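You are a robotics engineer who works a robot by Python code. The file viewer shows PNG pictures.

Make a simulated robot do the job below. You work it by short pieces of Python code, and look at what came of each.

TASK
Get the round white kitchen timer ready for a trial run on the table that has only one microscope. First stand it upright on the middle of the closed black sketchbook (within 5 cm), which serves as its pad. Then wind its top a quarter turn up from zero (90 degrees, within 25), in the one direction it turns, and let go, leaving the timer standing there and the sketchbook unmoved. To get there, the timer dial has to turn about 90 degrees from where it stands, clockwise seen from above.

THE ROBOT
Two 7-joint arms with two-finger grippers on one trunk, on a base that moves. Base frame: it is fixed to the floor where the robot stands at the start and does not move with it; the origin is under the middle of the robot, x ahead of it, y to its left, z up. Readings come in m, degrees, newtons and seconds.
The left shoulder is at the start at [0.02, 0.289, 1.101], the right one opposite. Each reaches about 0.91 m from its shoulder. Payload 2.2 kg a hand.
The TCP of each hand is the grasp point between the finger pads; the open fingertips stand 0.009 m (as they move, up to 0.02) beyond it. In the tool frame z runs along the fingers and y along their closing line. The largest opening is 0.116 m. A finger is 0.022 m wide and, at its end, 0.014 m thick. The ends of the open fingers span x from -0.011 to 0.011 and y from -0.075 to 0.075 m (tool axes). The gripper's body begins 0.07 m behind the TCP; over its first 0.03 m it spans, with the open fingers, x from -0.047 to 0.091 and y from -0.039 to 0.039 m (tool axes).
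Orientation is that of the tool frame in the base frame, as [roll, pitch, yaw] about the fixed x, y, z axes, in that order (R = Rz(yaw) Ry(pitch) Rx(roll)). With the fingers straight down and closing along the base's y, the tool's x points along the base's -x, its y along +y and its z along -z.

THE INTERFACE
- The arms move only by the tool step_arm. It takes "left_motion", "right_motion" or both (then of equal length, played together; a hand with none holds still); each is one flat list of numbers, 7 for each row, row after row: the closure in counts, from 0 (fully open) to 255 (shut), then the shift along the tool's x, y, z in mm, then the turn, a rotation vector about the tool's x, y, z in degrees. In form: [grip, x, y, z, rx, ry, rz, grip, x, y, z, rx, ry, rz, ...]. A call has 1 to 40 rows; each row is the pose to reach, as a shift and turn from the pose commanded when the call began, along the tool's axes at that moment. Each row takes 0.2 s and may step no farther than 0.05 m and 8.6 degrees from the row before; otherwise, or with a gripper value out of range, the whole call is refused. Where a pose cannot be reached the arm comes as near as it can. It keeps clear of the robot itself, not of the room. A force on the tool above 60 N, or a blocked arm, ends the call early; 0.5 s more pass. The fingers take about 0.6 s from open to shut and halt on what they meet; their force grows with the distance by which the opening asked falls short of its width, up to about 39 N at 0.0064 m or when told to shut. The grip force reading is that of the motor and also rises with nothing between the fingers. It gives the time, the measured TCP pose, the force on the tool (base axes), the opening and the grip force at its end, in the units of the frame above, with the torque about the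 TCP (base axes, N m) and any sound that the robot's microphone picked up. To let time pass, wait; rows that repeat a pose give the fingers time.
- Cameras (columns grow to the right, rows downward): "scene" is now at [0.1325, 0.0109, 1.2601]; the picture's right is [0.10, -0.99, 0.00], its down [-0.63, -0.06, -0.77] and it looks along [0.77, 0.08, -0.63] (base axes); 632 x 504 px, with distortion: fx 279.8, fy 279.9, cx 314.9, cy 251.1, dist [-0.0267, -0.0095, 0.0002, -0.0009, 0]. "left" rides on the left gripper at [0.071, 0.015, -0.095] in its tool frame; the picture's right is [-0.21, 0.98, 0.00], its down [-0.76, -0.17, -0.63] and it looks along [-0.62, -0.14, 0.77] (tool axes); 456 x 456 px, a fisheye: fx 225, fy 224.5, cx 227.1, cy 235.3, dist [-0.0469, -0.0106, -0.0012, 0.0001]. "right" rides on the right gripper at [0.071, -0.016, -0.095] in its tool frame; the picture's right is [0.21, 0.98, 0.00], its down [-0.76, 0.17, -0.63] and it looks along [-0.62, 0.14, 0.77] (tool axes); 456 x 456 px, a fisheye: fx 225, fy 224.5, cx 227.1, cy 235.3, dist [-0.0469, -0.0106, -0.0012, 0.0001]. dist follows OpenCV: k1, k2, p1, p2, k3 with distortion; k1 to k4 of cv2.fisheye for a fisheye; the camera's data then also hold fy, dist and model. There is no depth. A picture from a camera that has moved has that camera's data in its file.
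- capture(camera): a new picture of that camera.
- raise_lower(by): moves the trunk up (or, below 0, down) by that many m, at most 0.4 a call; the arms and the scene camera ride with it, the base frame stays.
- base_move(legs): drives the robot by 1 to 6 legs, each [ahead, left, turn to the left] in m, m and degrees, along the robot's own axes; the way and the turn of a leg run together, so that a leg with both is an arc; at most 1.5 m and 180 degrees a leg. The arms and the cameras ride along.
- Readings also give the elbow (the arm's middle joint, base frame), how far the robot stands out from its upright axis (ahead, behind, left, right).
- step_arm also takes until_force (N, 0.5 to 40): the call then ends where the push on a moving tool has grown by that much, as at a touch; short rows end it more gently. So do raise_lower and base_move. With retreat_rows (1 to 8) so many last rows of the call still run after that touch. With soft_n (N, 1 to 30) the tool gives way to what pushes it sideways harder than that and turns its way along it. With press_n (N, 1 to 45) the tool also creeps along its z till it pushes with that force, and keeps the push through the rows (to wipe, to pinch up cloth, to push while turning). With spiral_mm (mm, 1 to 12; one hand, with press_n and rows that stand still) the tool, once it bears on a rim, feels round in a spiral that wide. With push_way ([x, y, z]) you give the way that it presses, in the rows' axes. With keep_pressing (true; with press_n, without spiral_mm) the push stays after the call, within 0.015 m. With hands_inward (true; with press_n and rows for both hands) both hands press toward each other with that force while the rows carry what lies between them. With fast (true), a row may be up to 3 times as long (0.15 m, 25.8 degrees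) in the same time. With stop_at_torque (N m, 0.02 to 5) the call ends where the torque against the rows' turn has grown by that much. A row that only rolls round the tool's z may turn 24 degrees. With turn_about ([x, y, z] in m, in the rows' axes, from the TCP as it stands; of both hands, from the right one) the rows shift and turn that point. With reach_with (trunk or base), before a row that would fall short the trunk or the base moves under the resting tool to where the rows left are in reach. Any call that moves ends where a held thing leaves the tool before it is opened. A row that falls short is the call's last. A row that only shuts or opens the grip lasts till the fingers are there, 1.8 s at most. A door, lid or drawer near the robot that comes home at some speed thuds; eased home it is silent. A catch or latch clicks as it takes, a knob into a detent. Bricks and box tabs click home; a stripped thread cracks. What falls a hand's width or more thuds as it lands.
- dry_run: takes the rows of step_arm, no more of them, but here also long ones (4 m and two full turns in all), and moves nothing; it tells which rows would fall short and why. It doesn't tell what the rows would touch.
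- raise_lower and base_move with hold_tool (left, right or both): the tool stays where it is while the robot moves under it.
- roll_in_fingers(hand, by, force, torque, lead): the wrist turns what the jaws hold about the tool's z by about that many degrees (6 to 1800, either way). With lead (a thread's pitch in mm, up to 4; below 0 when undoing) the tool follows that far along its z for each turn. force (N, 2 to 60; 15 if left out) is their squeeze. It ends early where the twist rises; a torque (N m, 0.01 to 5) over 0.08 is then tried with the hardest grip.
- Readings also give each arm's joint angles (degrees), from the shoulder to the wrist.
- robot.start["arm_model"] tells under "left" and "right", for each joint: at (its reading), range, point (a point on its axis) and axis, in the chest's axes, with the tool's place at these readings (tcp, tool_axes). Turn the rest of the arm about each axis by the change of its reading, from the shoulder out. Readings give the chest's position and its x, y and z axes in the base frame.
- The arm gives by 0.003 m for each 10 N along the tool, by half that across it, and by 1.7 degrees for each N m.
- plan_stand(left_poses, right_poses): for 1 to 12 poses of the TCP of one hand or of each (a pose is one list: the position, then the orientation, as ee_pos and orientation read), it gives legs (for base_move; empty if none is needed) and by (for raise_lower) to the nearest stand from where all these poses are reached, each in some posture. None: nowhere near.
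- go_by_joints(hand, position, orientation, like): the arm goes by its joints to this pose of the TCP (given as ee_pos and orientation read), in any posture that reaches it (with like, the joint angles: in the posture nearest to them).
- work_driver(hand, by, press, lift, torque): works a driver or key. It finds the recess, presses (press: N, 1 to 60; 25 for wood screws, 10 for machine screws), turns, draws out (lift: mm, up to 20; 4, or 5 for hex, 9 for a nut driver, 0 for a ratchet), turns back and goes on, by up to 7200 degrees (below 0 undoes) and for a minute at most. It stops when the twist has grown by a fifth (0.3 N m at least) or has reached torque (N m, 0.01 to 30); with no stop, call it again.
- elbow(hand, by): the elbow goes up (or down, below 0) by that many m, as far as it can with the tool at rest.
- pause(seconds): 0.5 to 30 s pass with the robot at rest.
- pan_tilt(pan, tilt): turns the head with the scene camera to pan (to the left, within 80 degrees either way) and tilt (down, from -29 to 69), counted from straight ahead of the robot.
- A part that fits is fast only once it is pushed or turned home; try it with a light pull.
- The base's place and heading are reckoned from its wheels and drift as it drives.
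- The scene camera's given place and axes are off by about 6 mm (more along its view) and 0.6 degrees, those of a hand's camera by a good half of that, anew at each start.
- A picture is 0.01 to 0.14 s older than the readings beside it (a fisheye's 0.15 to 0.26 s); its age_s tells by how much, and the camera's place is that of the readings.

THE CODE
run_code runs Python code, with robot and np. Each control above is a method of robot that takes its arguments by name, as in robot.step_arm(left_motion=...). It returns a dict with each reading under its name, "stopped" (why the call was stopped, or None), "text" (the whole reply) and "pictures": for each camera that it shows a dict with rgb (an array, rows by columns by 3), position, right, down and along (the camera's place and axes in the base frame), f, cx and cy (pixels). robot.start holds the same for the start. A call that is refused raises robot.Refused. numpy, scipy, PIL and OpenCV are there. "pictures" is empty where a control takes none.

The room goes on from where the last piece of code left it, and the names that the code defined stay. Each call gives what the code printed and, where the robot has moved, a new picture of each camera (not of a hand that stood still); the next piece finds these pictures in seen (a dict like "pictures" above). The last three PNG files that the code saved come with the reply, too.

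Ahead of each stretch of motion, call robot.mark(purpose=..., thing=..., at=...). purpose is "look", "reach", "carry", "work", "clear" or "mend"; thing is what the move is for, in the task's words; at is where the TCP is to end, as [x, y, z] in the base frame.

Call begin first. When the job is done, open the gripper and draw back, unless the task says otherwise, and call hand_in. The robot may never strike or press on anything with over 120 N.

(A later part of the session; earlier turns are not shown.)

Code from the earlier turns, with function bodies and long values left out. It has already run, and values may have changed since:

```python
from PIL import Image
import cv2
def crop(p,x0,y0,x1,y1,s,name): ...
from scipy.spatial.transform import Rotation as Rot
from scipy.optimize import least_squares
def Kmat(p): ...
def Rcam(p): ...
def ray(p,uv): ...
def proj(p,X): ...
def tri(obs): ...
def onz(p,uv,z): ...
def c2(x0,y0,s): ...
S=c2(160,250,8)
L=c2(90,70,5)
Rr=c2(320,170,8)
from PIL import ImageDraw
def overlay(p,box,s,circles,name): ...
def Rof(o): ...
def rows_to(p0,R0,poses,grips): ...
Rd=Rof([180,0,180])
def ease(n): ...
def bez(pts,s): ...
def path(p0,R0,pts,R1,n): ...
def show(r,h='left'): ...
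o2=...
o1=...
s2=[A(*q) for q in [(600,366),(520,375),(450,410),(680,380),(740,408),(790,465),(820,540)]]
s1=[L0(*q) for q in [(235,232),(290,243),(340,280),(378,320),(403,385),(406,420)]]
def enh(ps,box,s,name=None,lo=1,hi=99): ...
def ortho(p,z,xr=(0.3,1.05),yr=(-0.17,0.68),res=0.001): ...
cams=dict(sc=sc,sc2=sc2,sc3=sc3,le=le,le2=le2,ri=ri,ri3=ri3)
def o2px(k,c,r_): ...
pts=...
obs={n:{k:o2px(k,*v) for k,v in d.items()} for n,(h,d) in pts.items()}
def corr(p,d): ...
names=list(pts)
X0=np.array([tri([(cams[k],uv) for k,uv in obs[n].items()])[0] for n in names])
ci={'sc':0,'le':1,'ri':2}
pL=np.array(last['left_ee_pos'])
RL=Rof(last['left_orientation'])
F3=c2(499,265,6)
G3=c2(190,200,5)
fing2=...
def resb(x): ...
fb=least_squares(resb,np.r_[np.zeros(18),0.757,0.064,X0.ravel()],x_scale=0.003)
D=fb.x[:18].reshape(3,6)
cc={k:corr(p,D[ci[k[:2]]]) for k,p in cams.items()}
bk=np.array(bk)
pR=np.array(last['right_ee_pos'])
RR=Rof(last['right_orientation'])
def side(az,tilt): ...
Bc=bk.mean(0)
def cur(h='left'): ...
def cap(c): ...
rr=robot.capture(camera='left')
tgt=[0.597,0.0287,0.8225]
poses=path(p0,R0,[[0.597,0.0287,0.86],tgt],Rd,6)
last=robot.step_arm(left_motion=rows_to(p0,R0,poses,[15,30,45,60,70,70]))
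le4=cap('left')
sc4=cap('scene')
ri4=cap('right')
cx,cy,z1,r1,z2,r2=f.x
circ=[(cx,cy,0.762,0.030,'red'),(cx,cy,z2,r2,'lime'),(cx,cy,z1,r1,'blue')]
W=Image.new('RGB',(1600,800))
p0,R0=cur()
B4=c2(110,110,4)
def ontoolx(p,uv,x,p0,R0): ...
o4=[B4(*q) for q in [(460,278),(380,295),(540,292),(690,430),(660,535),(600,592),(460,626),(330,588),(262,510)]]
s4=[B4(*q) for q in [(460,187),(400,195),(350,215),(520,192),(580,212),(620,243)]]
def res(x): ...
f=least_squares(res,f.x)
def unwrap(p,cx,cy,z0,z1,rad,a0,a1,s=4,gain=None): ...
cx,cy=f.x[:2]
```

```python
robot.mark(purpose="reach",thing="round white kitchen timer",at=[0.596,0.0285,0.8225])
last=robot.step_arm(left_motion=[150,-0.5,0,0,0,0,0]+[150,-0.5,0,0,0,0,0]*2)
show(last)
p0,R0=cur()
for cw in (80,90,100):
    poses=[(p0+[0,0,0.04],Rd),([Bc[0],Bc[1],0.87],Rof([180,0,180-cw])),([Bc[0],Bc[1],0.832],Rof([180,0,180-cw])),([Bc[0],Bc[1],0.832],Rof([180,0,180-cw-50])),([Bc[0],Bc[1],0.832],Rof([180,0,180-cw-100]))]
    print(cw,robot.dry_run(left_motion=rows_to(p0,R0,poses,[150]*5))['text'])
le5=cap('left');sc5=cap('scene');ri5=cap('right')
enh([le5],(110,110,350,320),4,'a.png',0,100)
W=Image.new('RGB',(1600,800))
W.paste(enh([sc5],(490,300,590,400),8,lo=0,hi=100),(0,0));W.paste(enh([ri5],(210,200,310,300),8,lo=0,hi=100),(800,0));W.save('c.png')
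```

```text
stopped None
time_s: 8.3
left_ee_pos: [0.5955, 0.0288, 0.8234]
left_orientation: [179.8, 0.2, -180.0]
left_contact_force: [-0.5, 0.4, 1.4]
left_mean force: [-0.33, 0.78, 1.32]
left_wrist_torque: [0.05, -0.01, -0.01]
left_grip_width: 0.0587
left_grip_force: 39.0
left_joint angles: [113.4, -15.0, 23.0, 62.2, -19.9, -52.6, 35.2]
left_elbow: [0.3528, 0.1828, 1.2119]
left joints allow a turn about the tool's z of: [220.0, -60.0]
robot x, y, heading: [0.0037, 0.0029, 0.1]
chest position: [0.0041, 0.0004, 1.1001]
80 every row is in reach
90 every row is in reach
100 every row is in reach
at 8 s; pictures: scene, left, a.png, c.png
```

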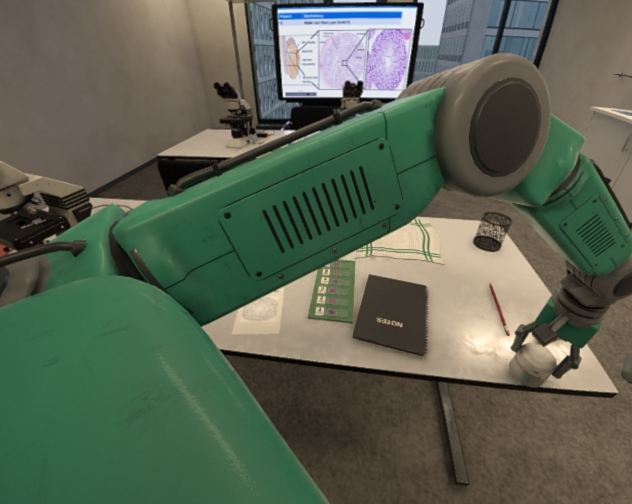

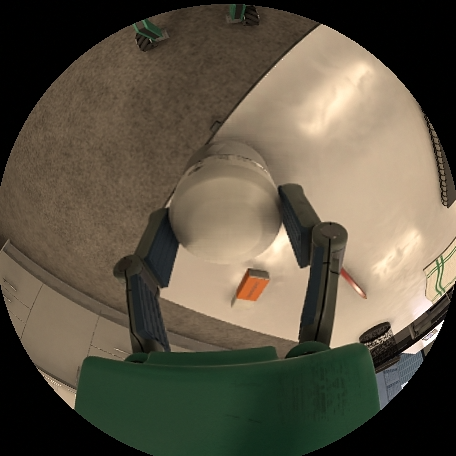

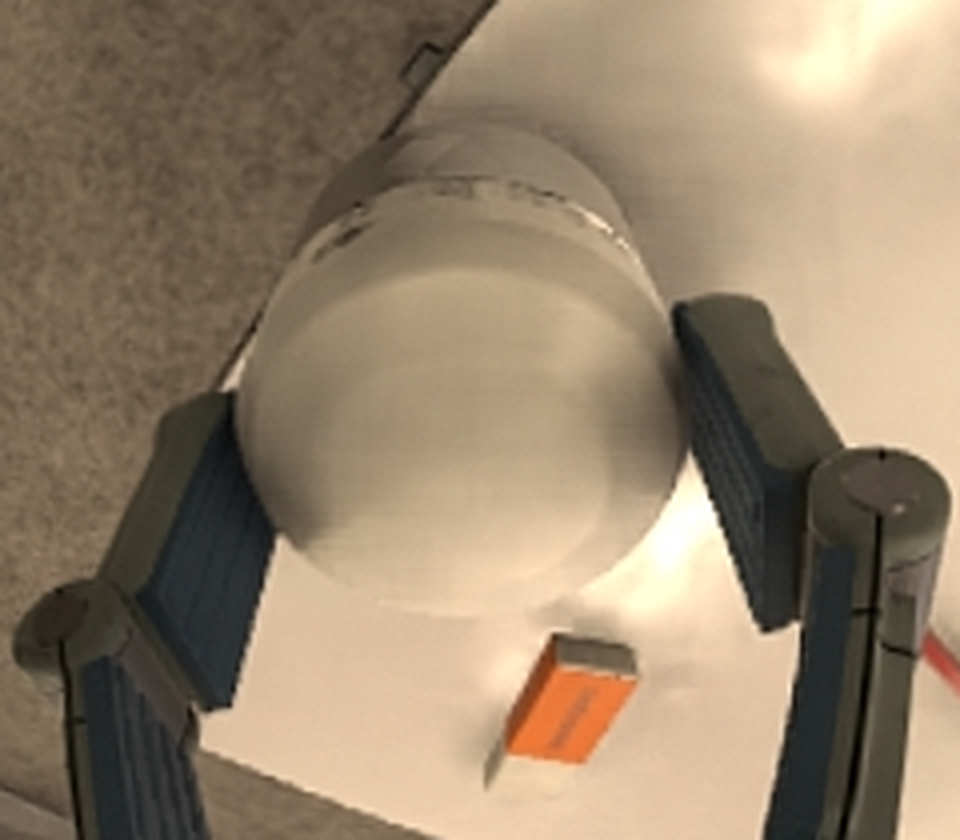

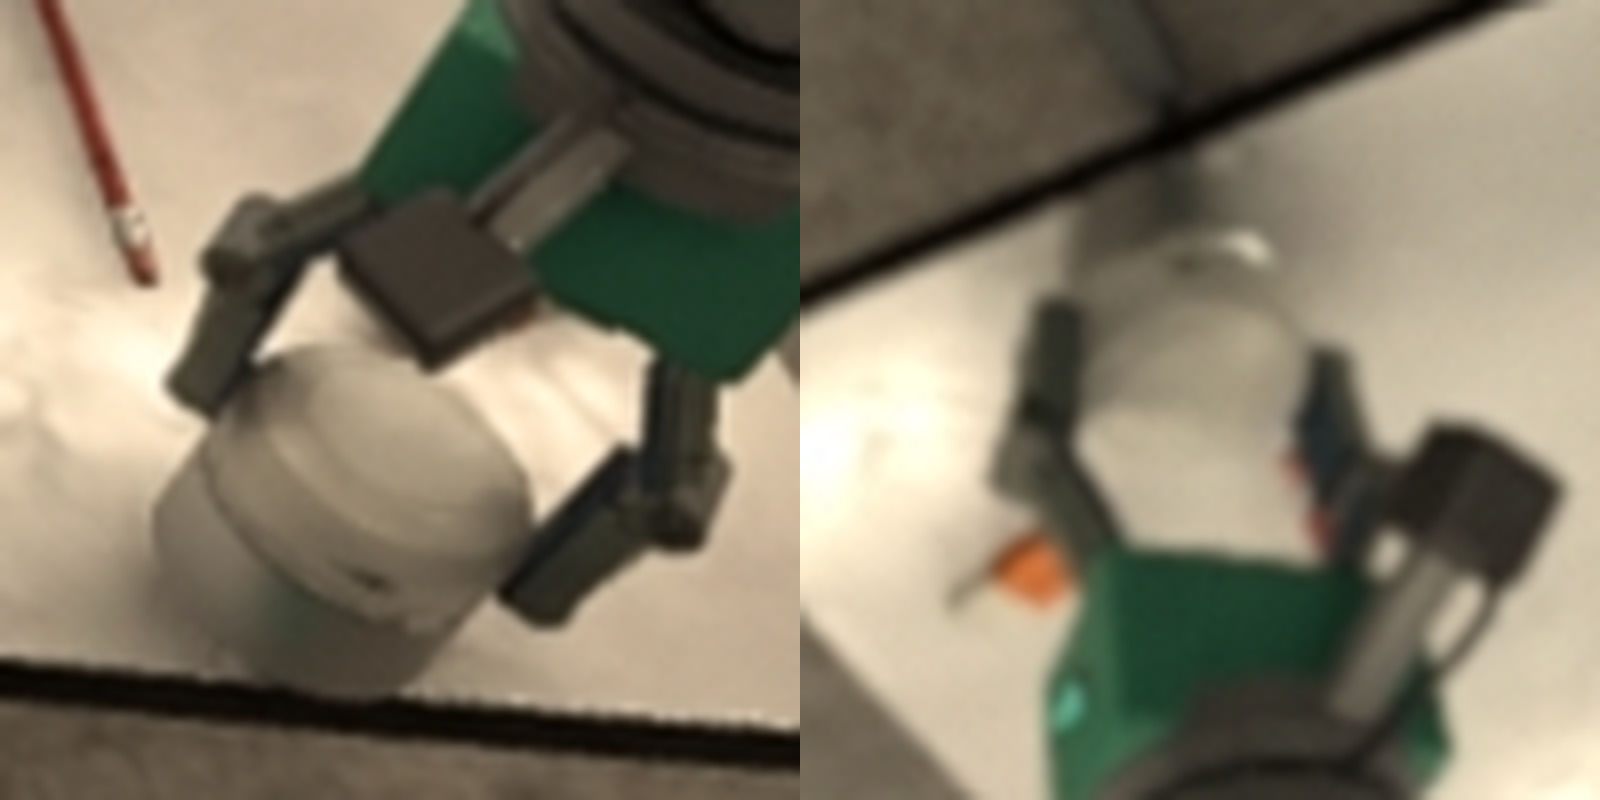

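```python
p0,R0=cur()
Rb=Rof([180,0,85])
tgt=[float(Bc[0]),float(Bc[1]),0.846]
robot.mark(purpose="carry",thing="round white kitchen timer",at=[tgt[0],tgt[1],0.835])
poses=path(p0,R0,[p0+[0,0,0.06],p0+[0,0.02,0.08],[tgt[0],tgt[1]-0.02,0.90],[tgt[0],tgt[1],0.89],tgt],Rb,20)
last=robot.step_arm(left_motion=rows_to(p0,R0,poses,[150]*20))
show(last)
if last['stopped'] is None and last['left_grip_width']>0.055:
    le6=cap('left');sc6=cap('scene');ri6=cap('right')
    last=robot.step_arm(left_motion=sum([[150,0,0,d,0,0,0] for d in (4,7,9,11,13,15,17,19)],[]),until_force=3)
    show(last)
le7=cap('left');sc7=cap('scene');ri7=cap('right')
def around(p,X,h,s,lo=0,hi=100):
    u,v=np.round(proj(p,X)[0]).astype(int);return enh([p],(u-h,v-h,u+h,v+h),s,None,lo,hi)
def views(le_,sc_,ri_):
    X=np.array([Bc[0],Bc[1],0.81])
    enh([le_],(110,90,350,300),4,'a.png',0,100)
    W=Image.new('RGB',(1600,800));W.paste(around(sc_,X,25,16),(0,0));W.paste(around(ri_,X,25,16),(800,0));W.save('c.png')
views(le7,sc7,ri7)
```

```text
stopped None
time_s: 13.4
left_ee_pos: [0.5304, 0.297, 0.846]
left_orientation: [180.0, -0.1, 85.0]
left_contact_force: [0.4, 0.1, -1.0]
left_wrist_torque: [0.02, 0.01, -0.01]
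left_grip_width: 0.0587
left_grip_force: 38.9
left_joint angles: [125.2, 26.6, 27.1, 97.6, -54.8, -47.6, -56.0]
left_elbow: [0.3057, 0.4375, 1.2692]
left joints allow a turn about the tool's z of: [120.0, -290.0]
robot x, y, heading: [0.0037, 0.0029, 0.1]
chest position: [0.0052, 0.0028, 1.0992]
stopped stopped in row 5 (left hand): the force on the tool changed by as much as was asked; the commanded pose now lies on the row's line, as far along as the tool got
time_s: 14.9
left_ee_pos: [0.5319, 0.299, 0.8361]
left_orientation: [180.0, 0.0, 85.0]
left_contact_force: [-1.0, 0.4, -0.8]
left_wrist_torque: [-0.02, 0.02, -0.02]
left_grip_width: 0.0587
left_grip_force: 38.5
left_joint angles: [124.0, 26.3, 26.8, 96.9, -55.0, -46.8, -56.2]
left_elbow: [0.3078, 0.4361, 1.2645]
left joints allow a turn about the tool's z of: [120.0, -290.0]
robot x, y, heading: [0.0037, 0.0029, 0.1]
chest position: [0.0049, 0.0028, 1.0992]
stopped in row 5 (left hand): the force on the tool changed by as much as was asked; the commanded pose now lies on the row's line, as far along as the tool got
at 15 s; pictures: scene, left, a.png, c.png
```

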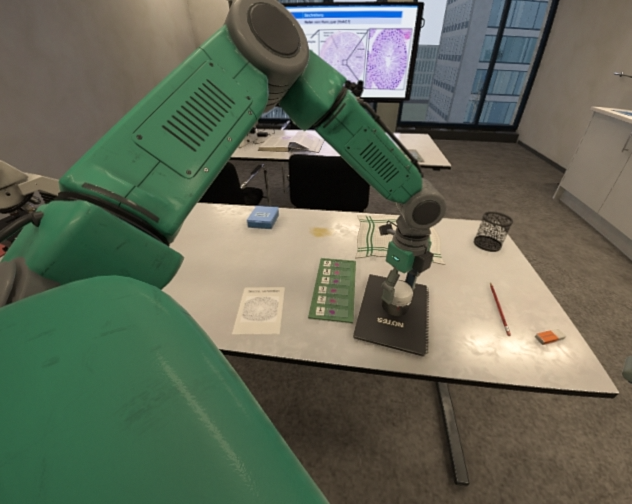

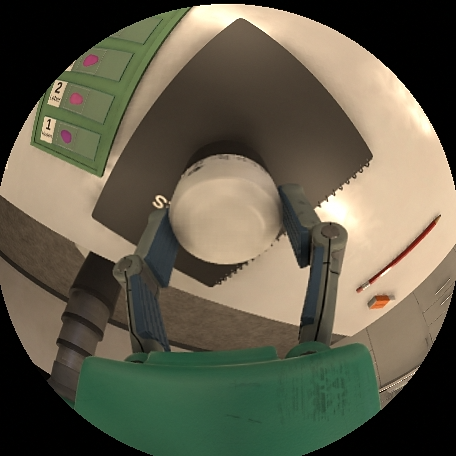

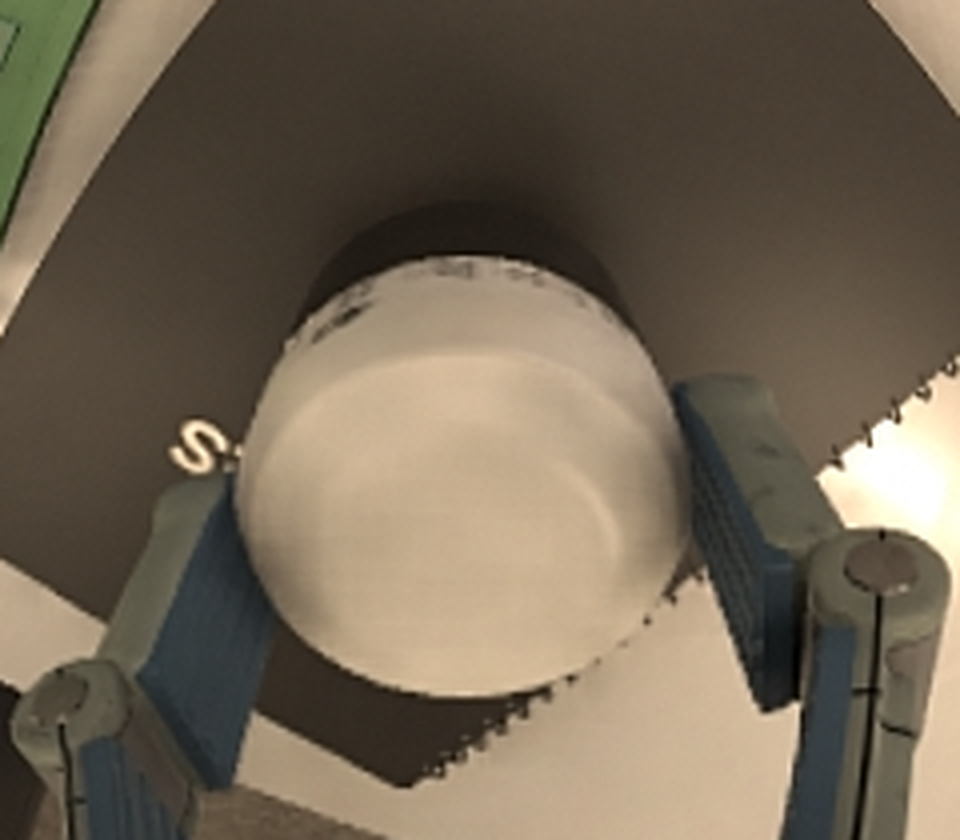

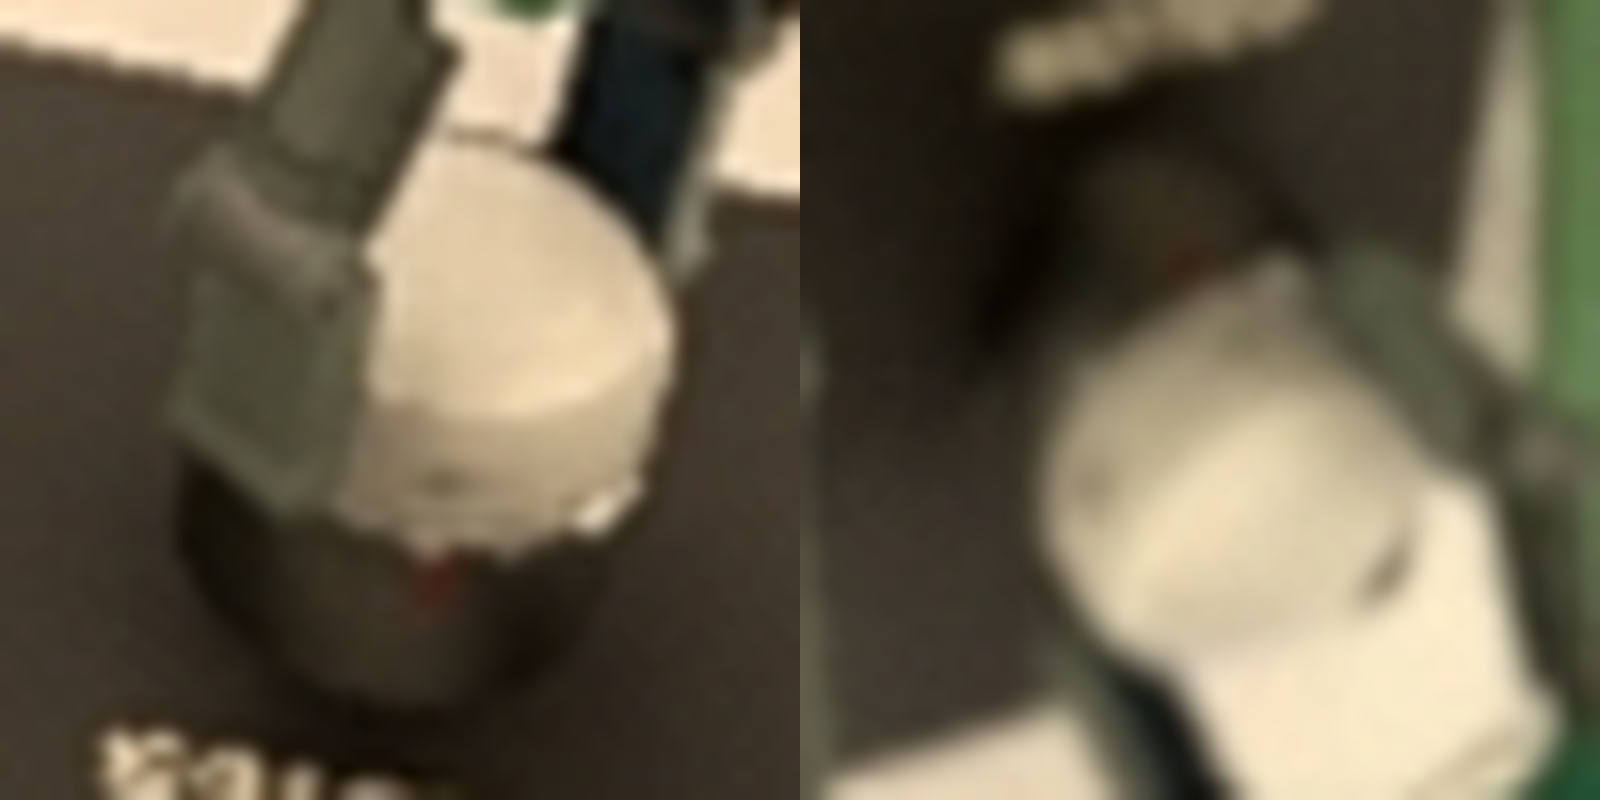

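```python
p0,R0=cur()
robot.mark(purpose="carry",thing="round white kitchen timer",at=list(map(float,p0)))
last=robot.step_arm(left_motion=[102,0,0,0,0,0,0]*3)
show(last)
le8=cap('left');sc8=cap('scene');ri8=cap('right')
views(le8,sc8,ri8)
def pointer(p,c,zc=0.8055,rad=0.031,a0=150,a1=310):
    a=np.radians(np.arange(a0,a1,1.0));z=np.arange(zc-0.010,zc+0.008,0.001)
    Aa,Z=np.meshgrid(a,z);uv=proj(p,np.c_[c[0]+rad*np.cos(Aa.ravel()),c[1]+rad*np.sin(Aa.ravel()),Z.ravel()]).astype(np.float32)
    im=np.asarray(p['rgb']).astype(np.float32);red=(im[...,0]-1.2*im[...,1])
    m=cv2.remap(red,uv[:,0].reshape(Z.shape),uv[:,1].reshape(Z.shape),cv2.INTER_LINEAR)
    w=np.clip(m-0.6*m.max(),0,None)
    return round(float(np.degrees((w*Aa).sum()/w.sum())),1),round(float((w*Z).sum()/w.sum()),4),round(float(m.max()),1)
p0,R0=cur()
for nm,p in [('sc7',sc7),('ri7',ri7),('sc8',sc8),('ri8',ri8)]: print(nm,pointer(p,p0))
for uv in [(241,16),(91,216),(213,287),(372,153)]: print(onz(le7,uv,0.774))
print(bk)
Image.fromarray(np.vstack([unwrap(sc8,p0[0],p0[1],0.772,0.834,0.031,110,330),unwrap(le8,p0[0],p0[1],0.772,0.834,0.031,-35,185)])).save('b.png')
```

```text
stopped None
time_s: 15.8
left_ee_pos: [0.5324, 0.2988, 0.837]
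left_orientation: [-179.9, 0.0, 85.0]
left_contact_force: [0.4, -0.2, 0.1]
left_mean force: [-0.08, 0.14, -0.25]
left_wrist_torque: [0.01, 0.01, -0.01]
left_grip_width: 0.0684
left_grip_force: 0.1
left_joint angles: [124.1, 26.5, 26.8, 97.0, -55.0, -46.9, -56.3]
left_elbow: [0.3101, 0.4419, 1.2642]
left joints allow a turn about the tool's z of: [120.0, -290.0]
robot x, y, heading: [0.0037, 0.0029, 0.1]
chest position: [0.005, 0.0027, 1.0992]
sc7 (220.2, 0.8046, 15.3)
ri7 (218.2, 0.8062, 2.9)
sc8 (218.6, 0.8035, 16.5)
ri8 (218.6, 0.8065, 4.9)
[0.5819 0.4194 0.774 ]
[0.403  0.3093 0.774 ]
[0.4824 0.1833 0.774 ]
[0.658  0.2952 0.774 ]
[[0.4025 0.3091 0.7728]
 [0.5789 0.4178 0.772 ]
 [0.6574 0.2896 0.7722]
 [0.4786 0.1813 0.7735]]
at 16 s; pictures: scene, left, a.png, c.png, b.png
```

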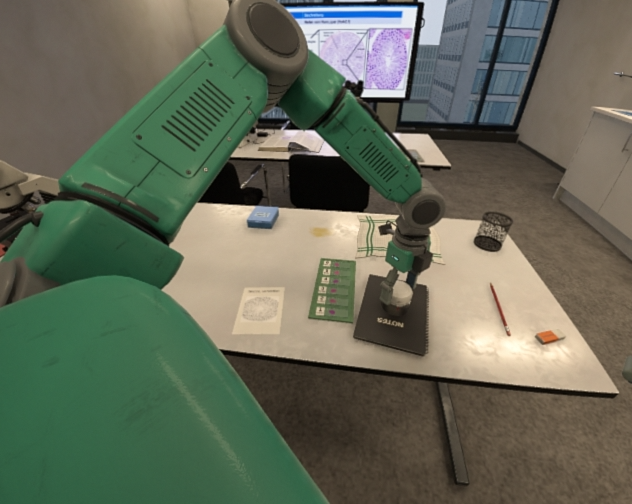

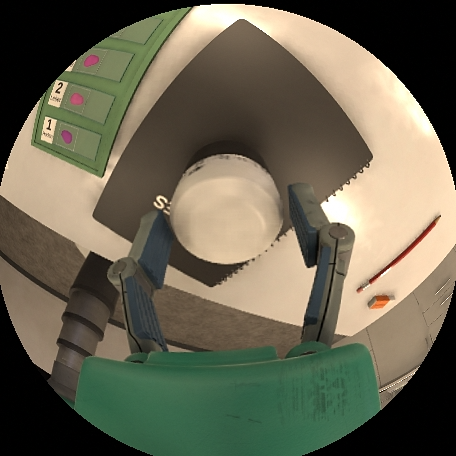

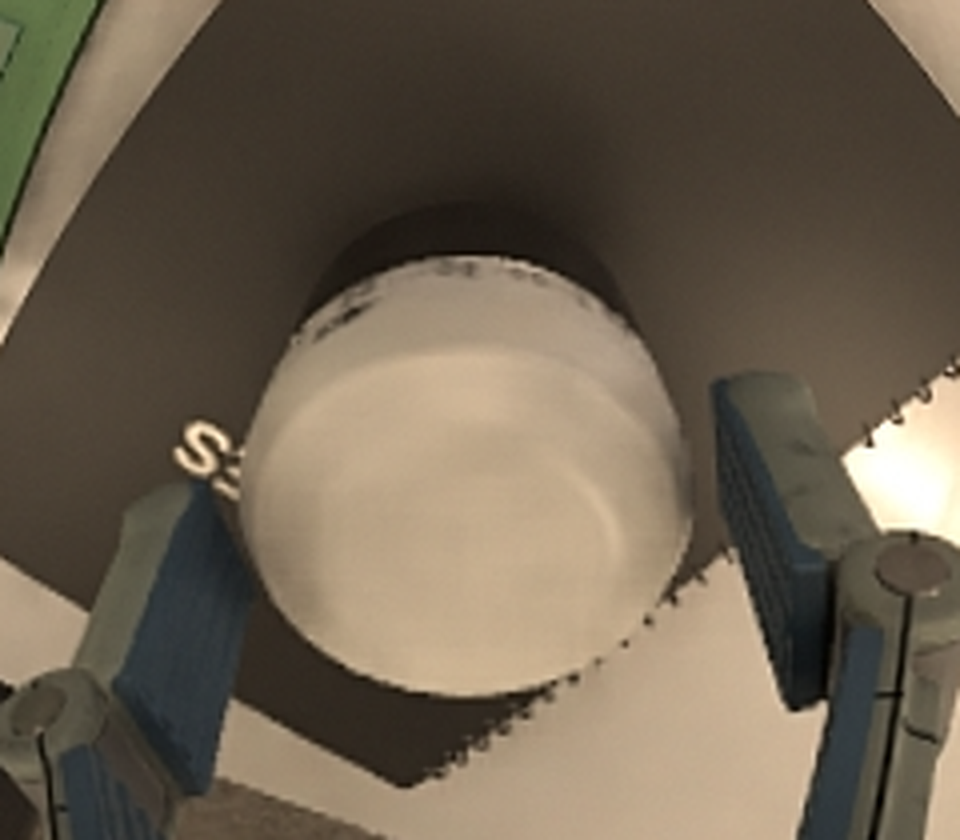

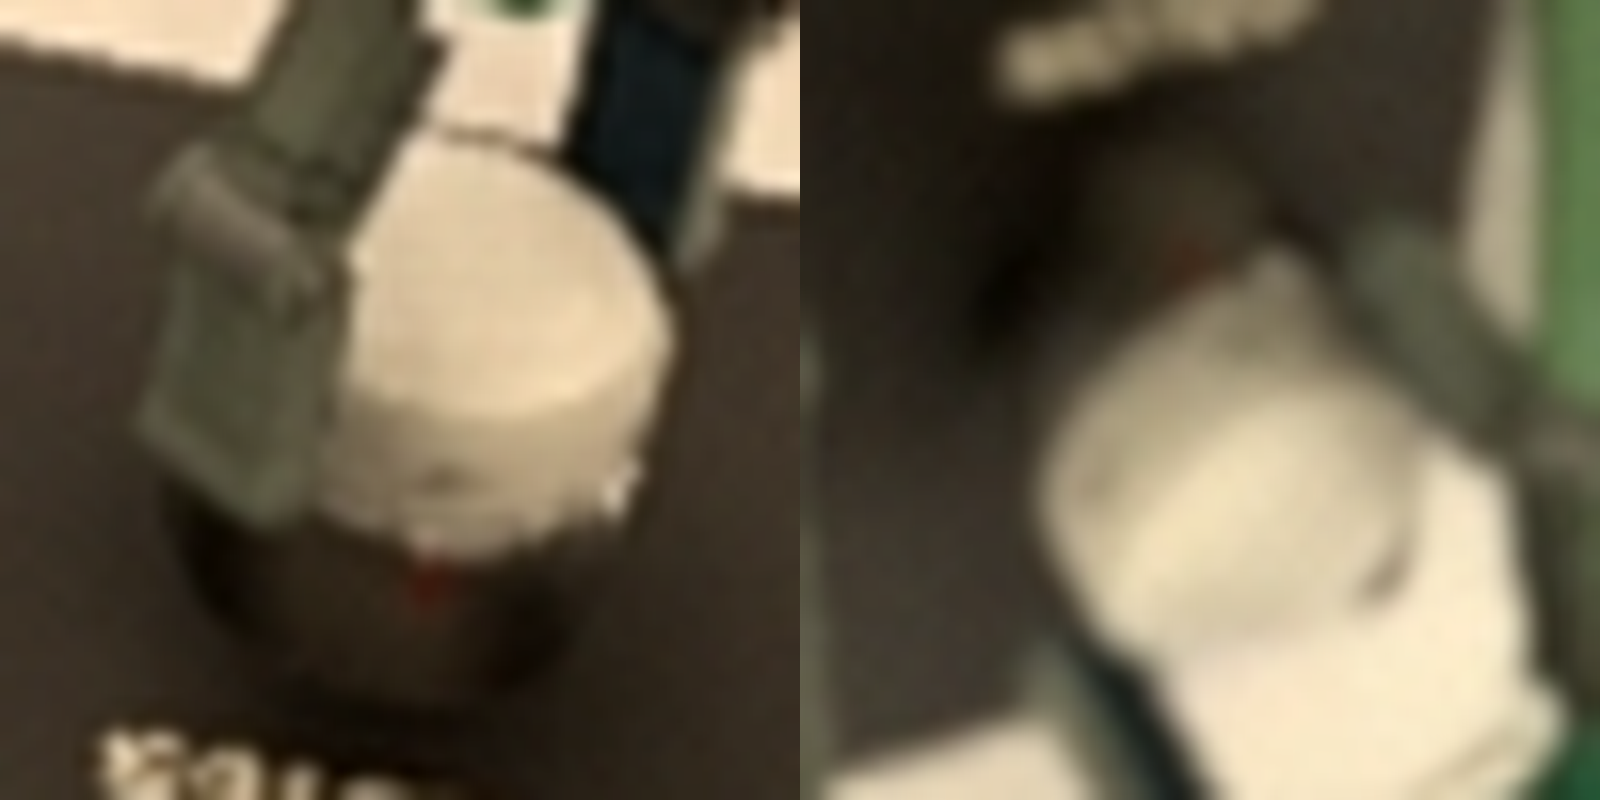

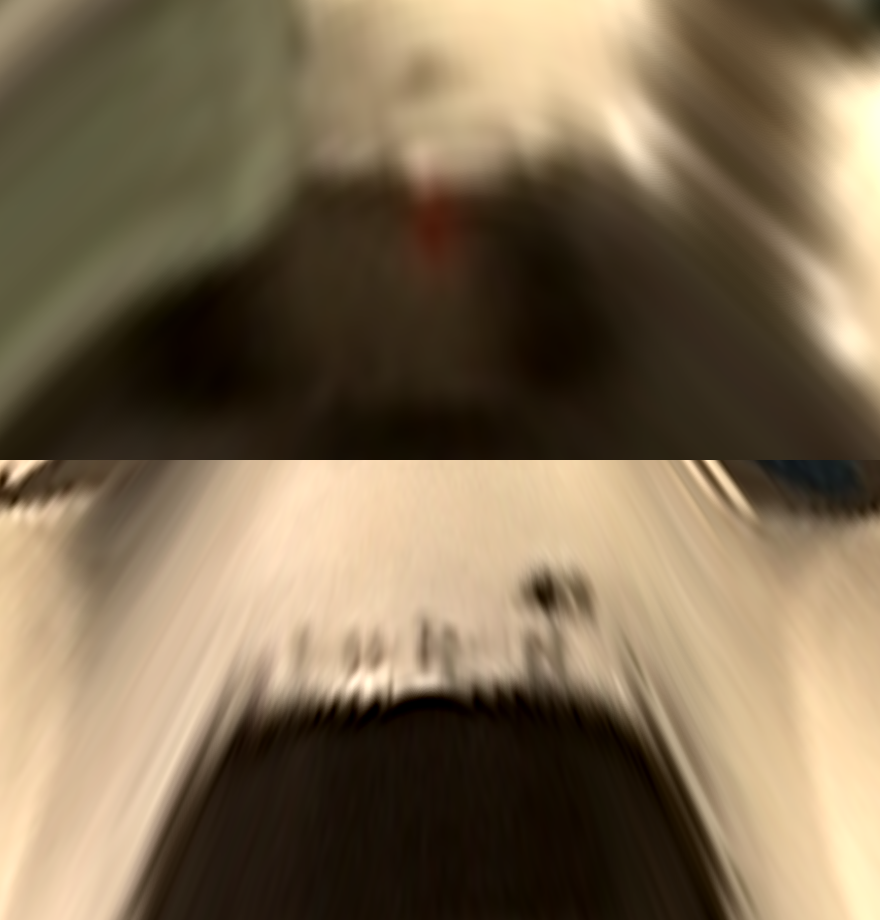

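```python
p0,R0=cur();Tc=p0.copy()
robot.mark(purpose="work",thing="timer dial",at=list(map(float,p0)))
rows=[150,0,0,0,0,0,0]*6+sum([[150,0,0,0,0,0,a] for a in (4,11,20,30)],[])
last=robot.step_arm(left_motion=rows,press_n=15,keep_pressing=True,stop_at_torque=0.6)
show(last)
le9=cap('left');sc9=cap('scene');ri9=cap('right')
pa=pointer(sc9,Tc);print(pa,pointer(ri9,Tc))
views(le9,sc9,ri9)
if last['stopped'] is None and abs(pa[0]-219)<6 and pa[2]>6:
    rows=sum([[150,0,0,0,0,0,a] for a in (10,20,30,40,50,58,62)],[])
    last=robot.step_arm(left_motion=rows,press_n=15,keep_pressing=True,stop_at_torque=0.6)
    show(last)
    le10=cap('left');sc10=cap('scene');ri10=cap('right')
    print(pointer(sc10,Tc),pointer(ri10,Tc))
    views(le10,sc10,ri10)
```

```text
stopped None
time_s: 19.2
left_ee_pos: [0.5327, 0.2985, 0.8371]
left_orientation: [-179.9, 0.0, 55.0]
left_contact_force: [-3.1, 2.0, 14.8]
left_still pressing with: 15
left_wrist_torque: [-0.02, 0.11, 0.02]
left_grip_width: 0.0586
left_grip_force: 38.8
left_joint angles: [121.8, 29.3, 31.1, 96.3, -59.4, -50.3, -84.1]
left_elbow: [0.3112, 0.4539, 1.2518]
left joints allow a turn about the tool's z of: [90.0, -320.0]
robot x, y, heading: [0.0037, 0.0029, 0.1]
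chest position: [0.0016, 0.0008, 1.1002]
(220.2, 0.804, 14.8) (222.6, 0.8039, 3.9)
stopped None
time_s: 21.1
left_ee_pos: [0.5329, 0.2984, 0.8371]
left_orientation: [-179.8, -0.2, -7.2]
left_contact_force: [-0.5, 2.4, 16.0]
left_still pressing with: 15
left_wrist_torque: [0.0, 0.17, 0.02]
left_grip_width: 0.0586
left_grip_force: 38.7
left_joint angles: [118.4, 33.6, 38.0, 96.6, -66.6, -55.0, -142.4]
left_elbow: [0.3084, 0.4754, 1.2291]
left joints allow a turn about the tool's z of: [30.0, -360.0]
robot x, y, heading: [0.0037, 0.0029, 0.1]
chest position: [0.0018, 0.0012, 1.1002]
(220.0, 0.8048, 16.8) (225.2, 0.8046, 4.5)
at 21 s; pictures: scene, left, a.png, c.png
```

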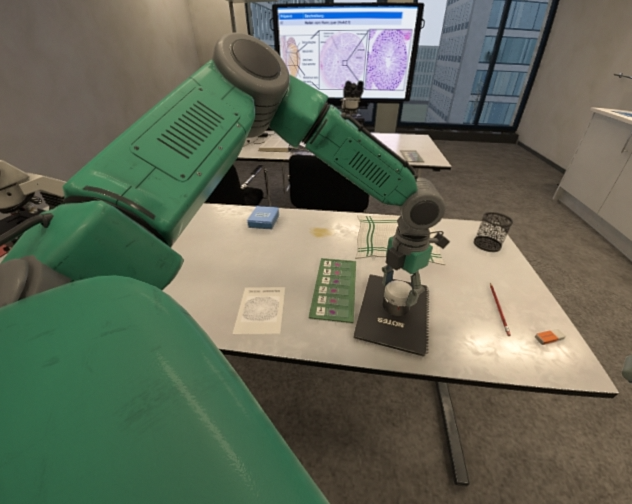

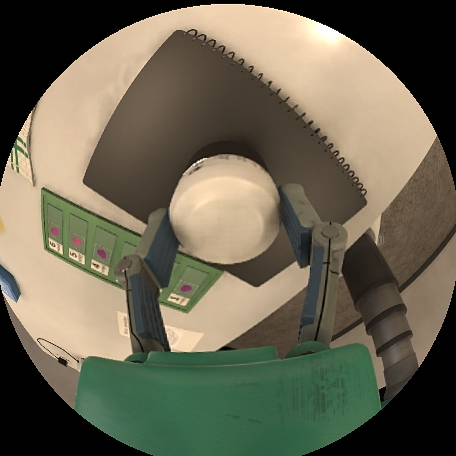

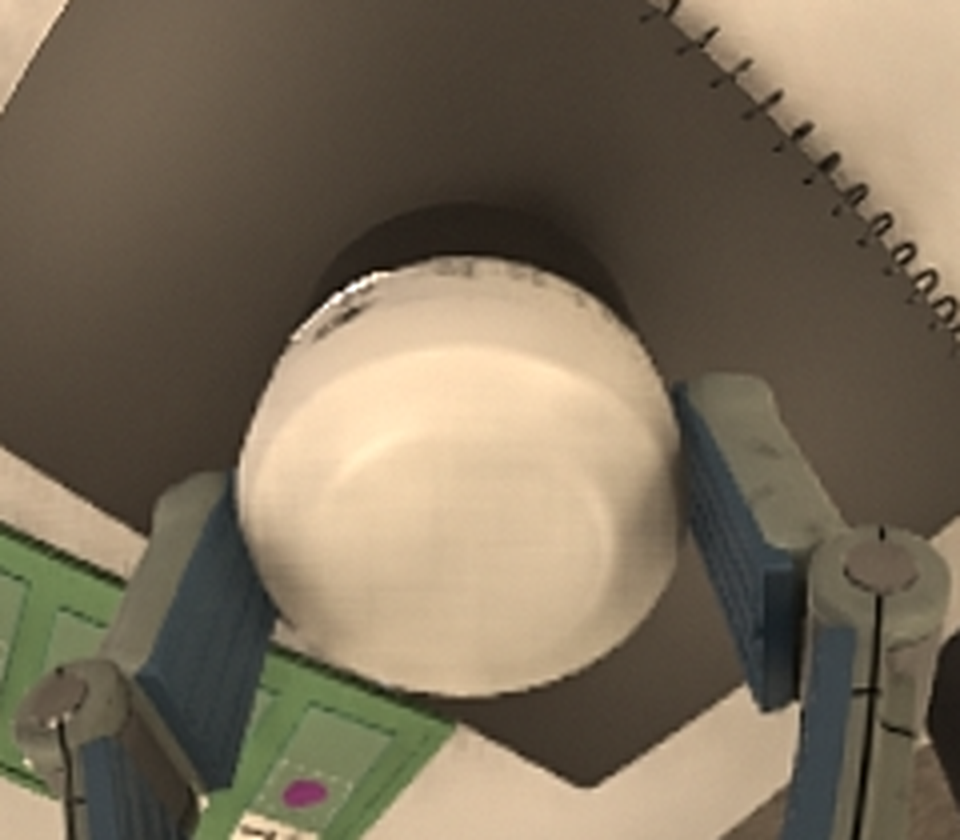

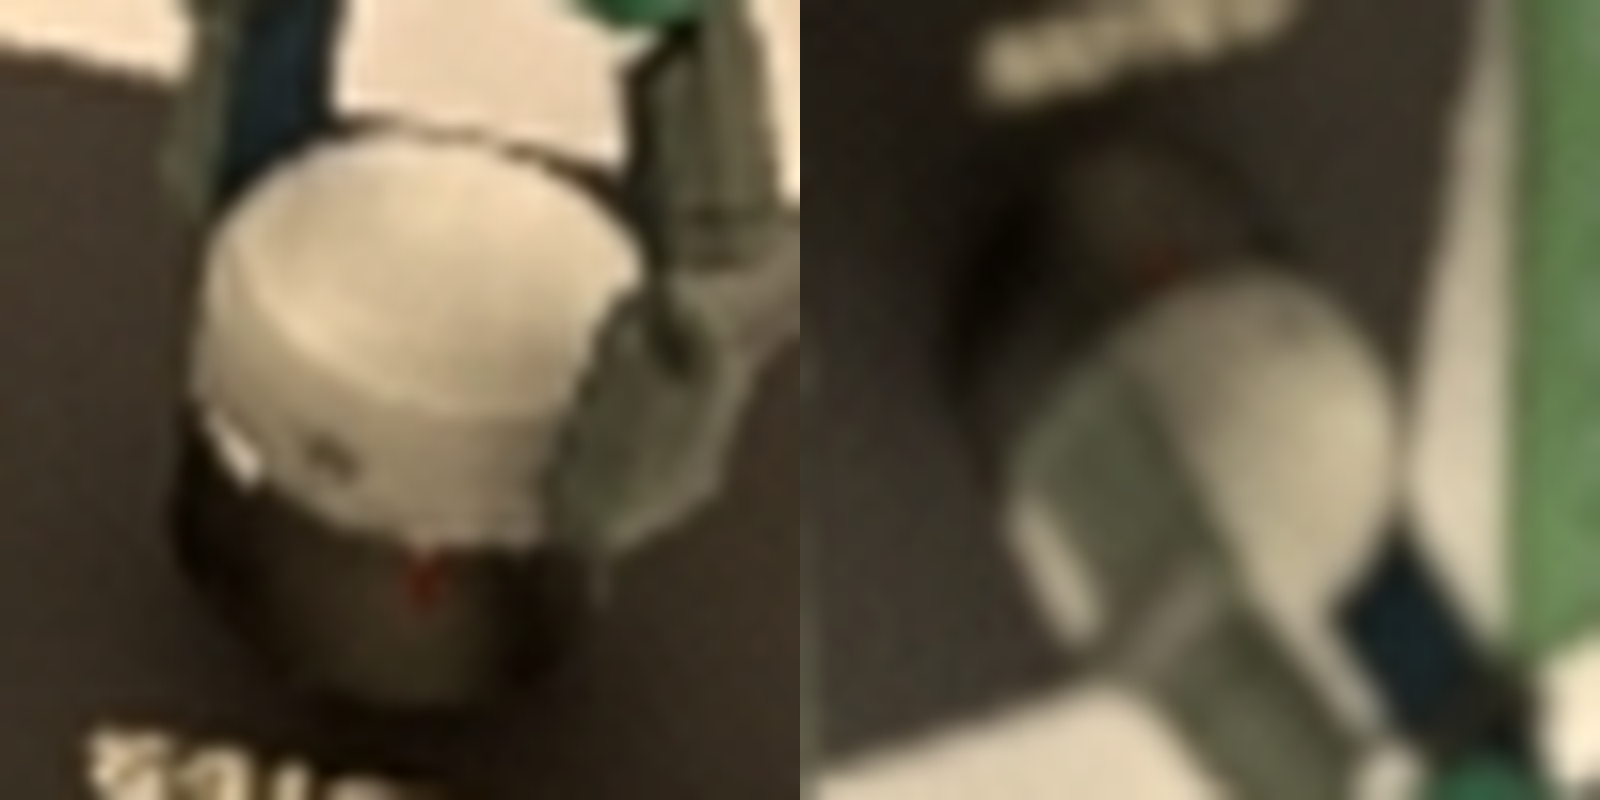

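```python
p0,R0=cur()
tgt=p0+[-0.02,0.01,0.13]
robot.mark(purpose="clear",thing="round white kitchen timer",at=list(map(float,tgt)))
poses=[(p0,R0)]*3+path(p0,R0,[p0+[0,0,0.08],tgt],R0,7)
last=robot.step_arm(left_motion=rows_to(p0,R0,poses,[70,70,70,50,30,10,0,0,0,0]))
show(last)
le11=cap('left');sc11=cap('scene');ri11=cap('right')
print(pointer(sc11,Tc),pointer(ri11,Tc))
views(le11,sc11,ri11)
Image.fromarray(np.vstack([unwrap(p,Tc[0],Tc[1],0.795,0.830,0.031,130,310) for p in (sc8,sc9,sc10,sc11)])).save('b.png')
im=ortho(le11,0.774,(0.33,0.73),(0.10,0.50),0.0005);im=Image.fromarray(im);d=ImageDraw.Draw(im)
q=[((0.50-b[1])/0.0005,(0.73-b[0])/0.0005) for b in bk];d.line(q+q[:1],fill='lime');d.line([q[0],q[2]],fill='lime');d.line([q[1],q[3]],fill='lime');im.save('a.png')
```

```text
stopped None
time_s: 23.9
left_ee_pos: [0.5129, 0.311, 0.9582]
left_orientation: [179.8, 0.0, -7.2]
left_contact_force: [0.4, 0.7, -0.2]
left_wrist_torque: [-0.02, -0.01, -0.04]
left_grip_width: 0.1145
left_grip_force: 0.0
left_joint angles: [132.3, 38.8, 40.8, 101.0, -60.2, -67.6, -145.1]
left_elbow: [0.2564, 0.4995, 1.2836]
left joints allow a turn about the tool's z of: [30.0, -340.0]
robot x, y, heading: [0.0037, 0.0029, 0.1]
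chest position: [0.0044, 0.0019, 1.0998]
(220.2, 0.8042, 14.4) (222.1, 0.8063, 4.1)
at 24 s; pictures: scene, left, c.png, b.png, a.png
```

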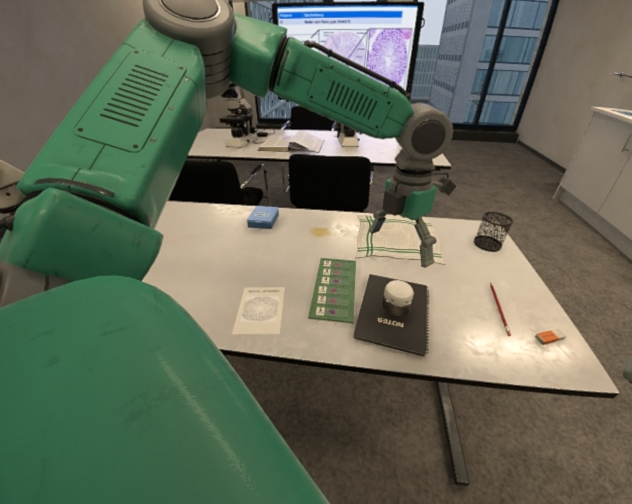

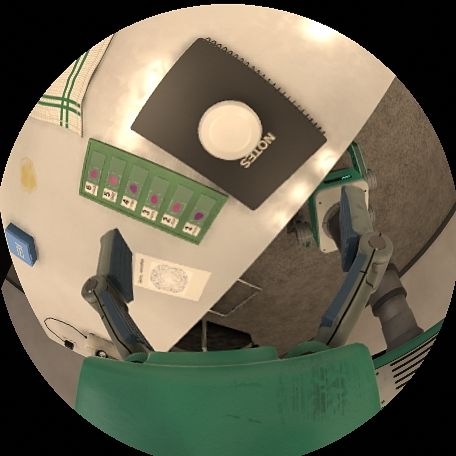

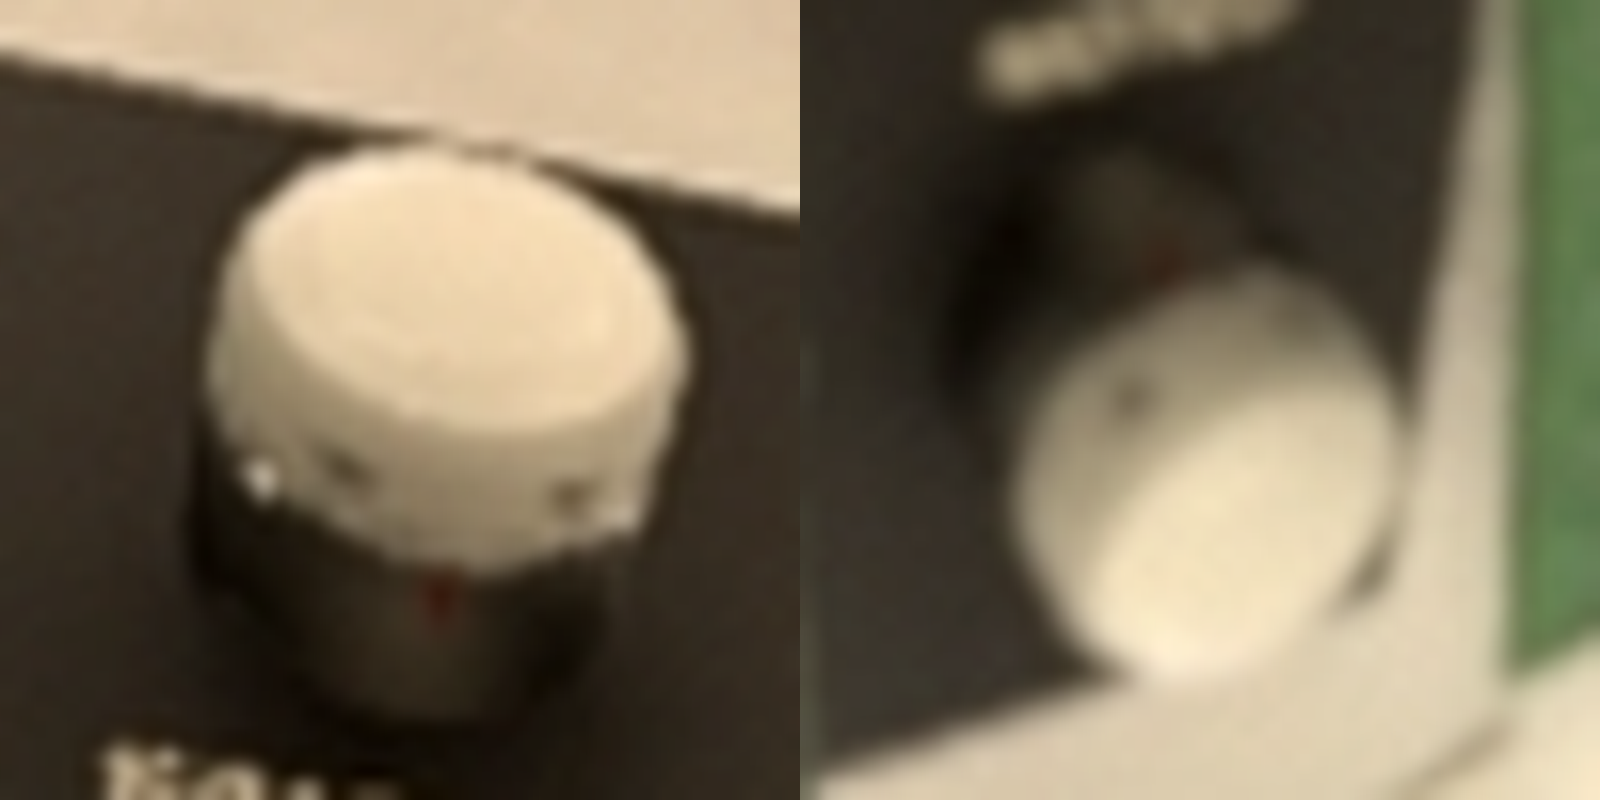

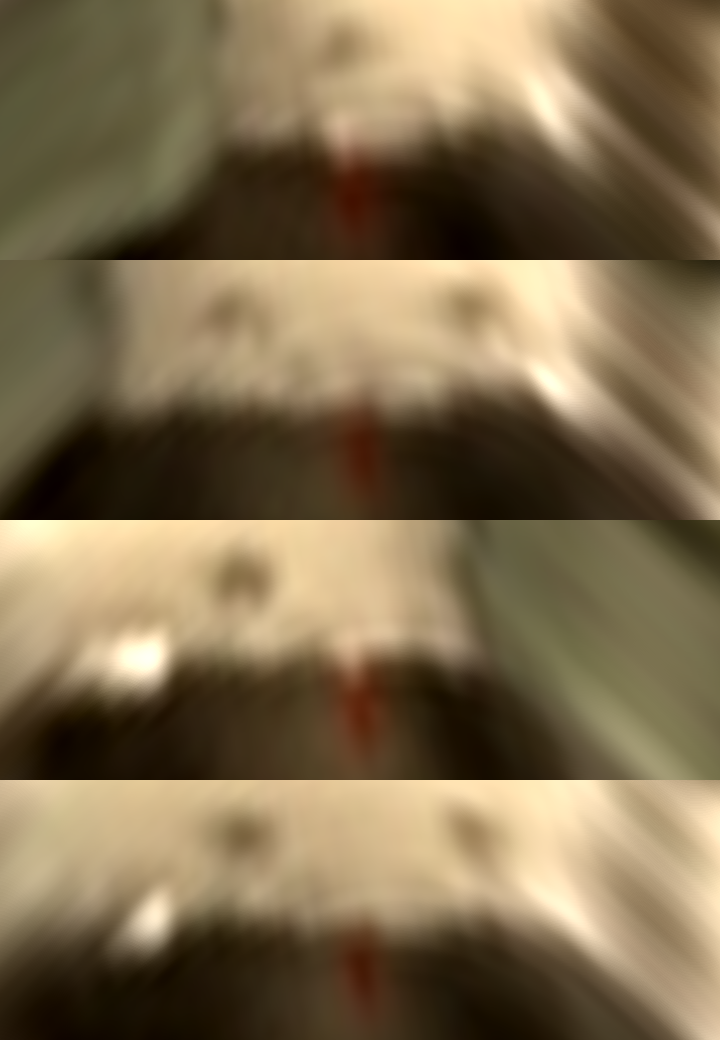

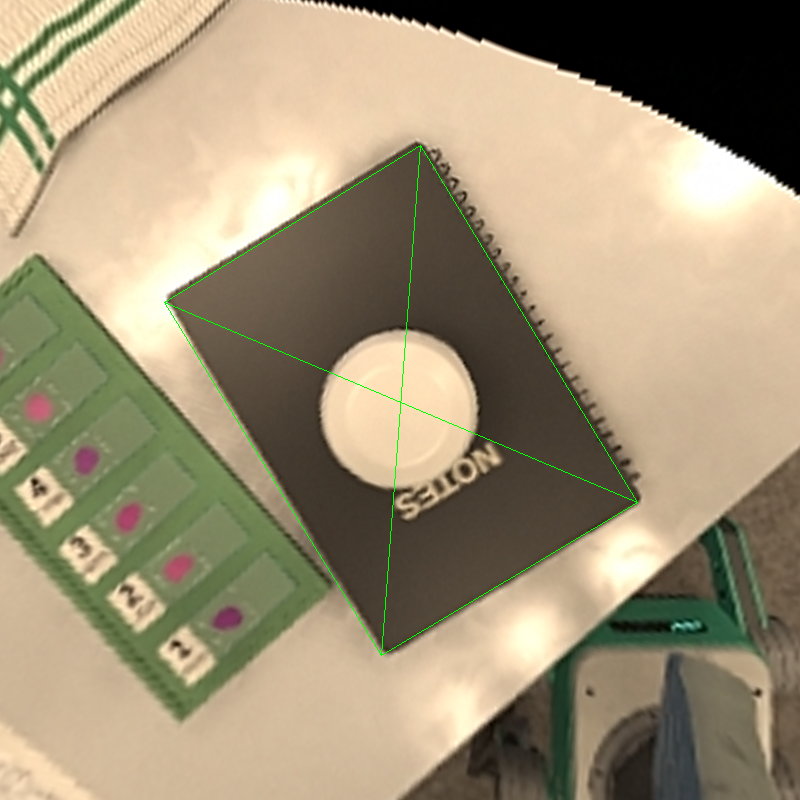

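Request:
hand_in()

```text
Handed in.
```

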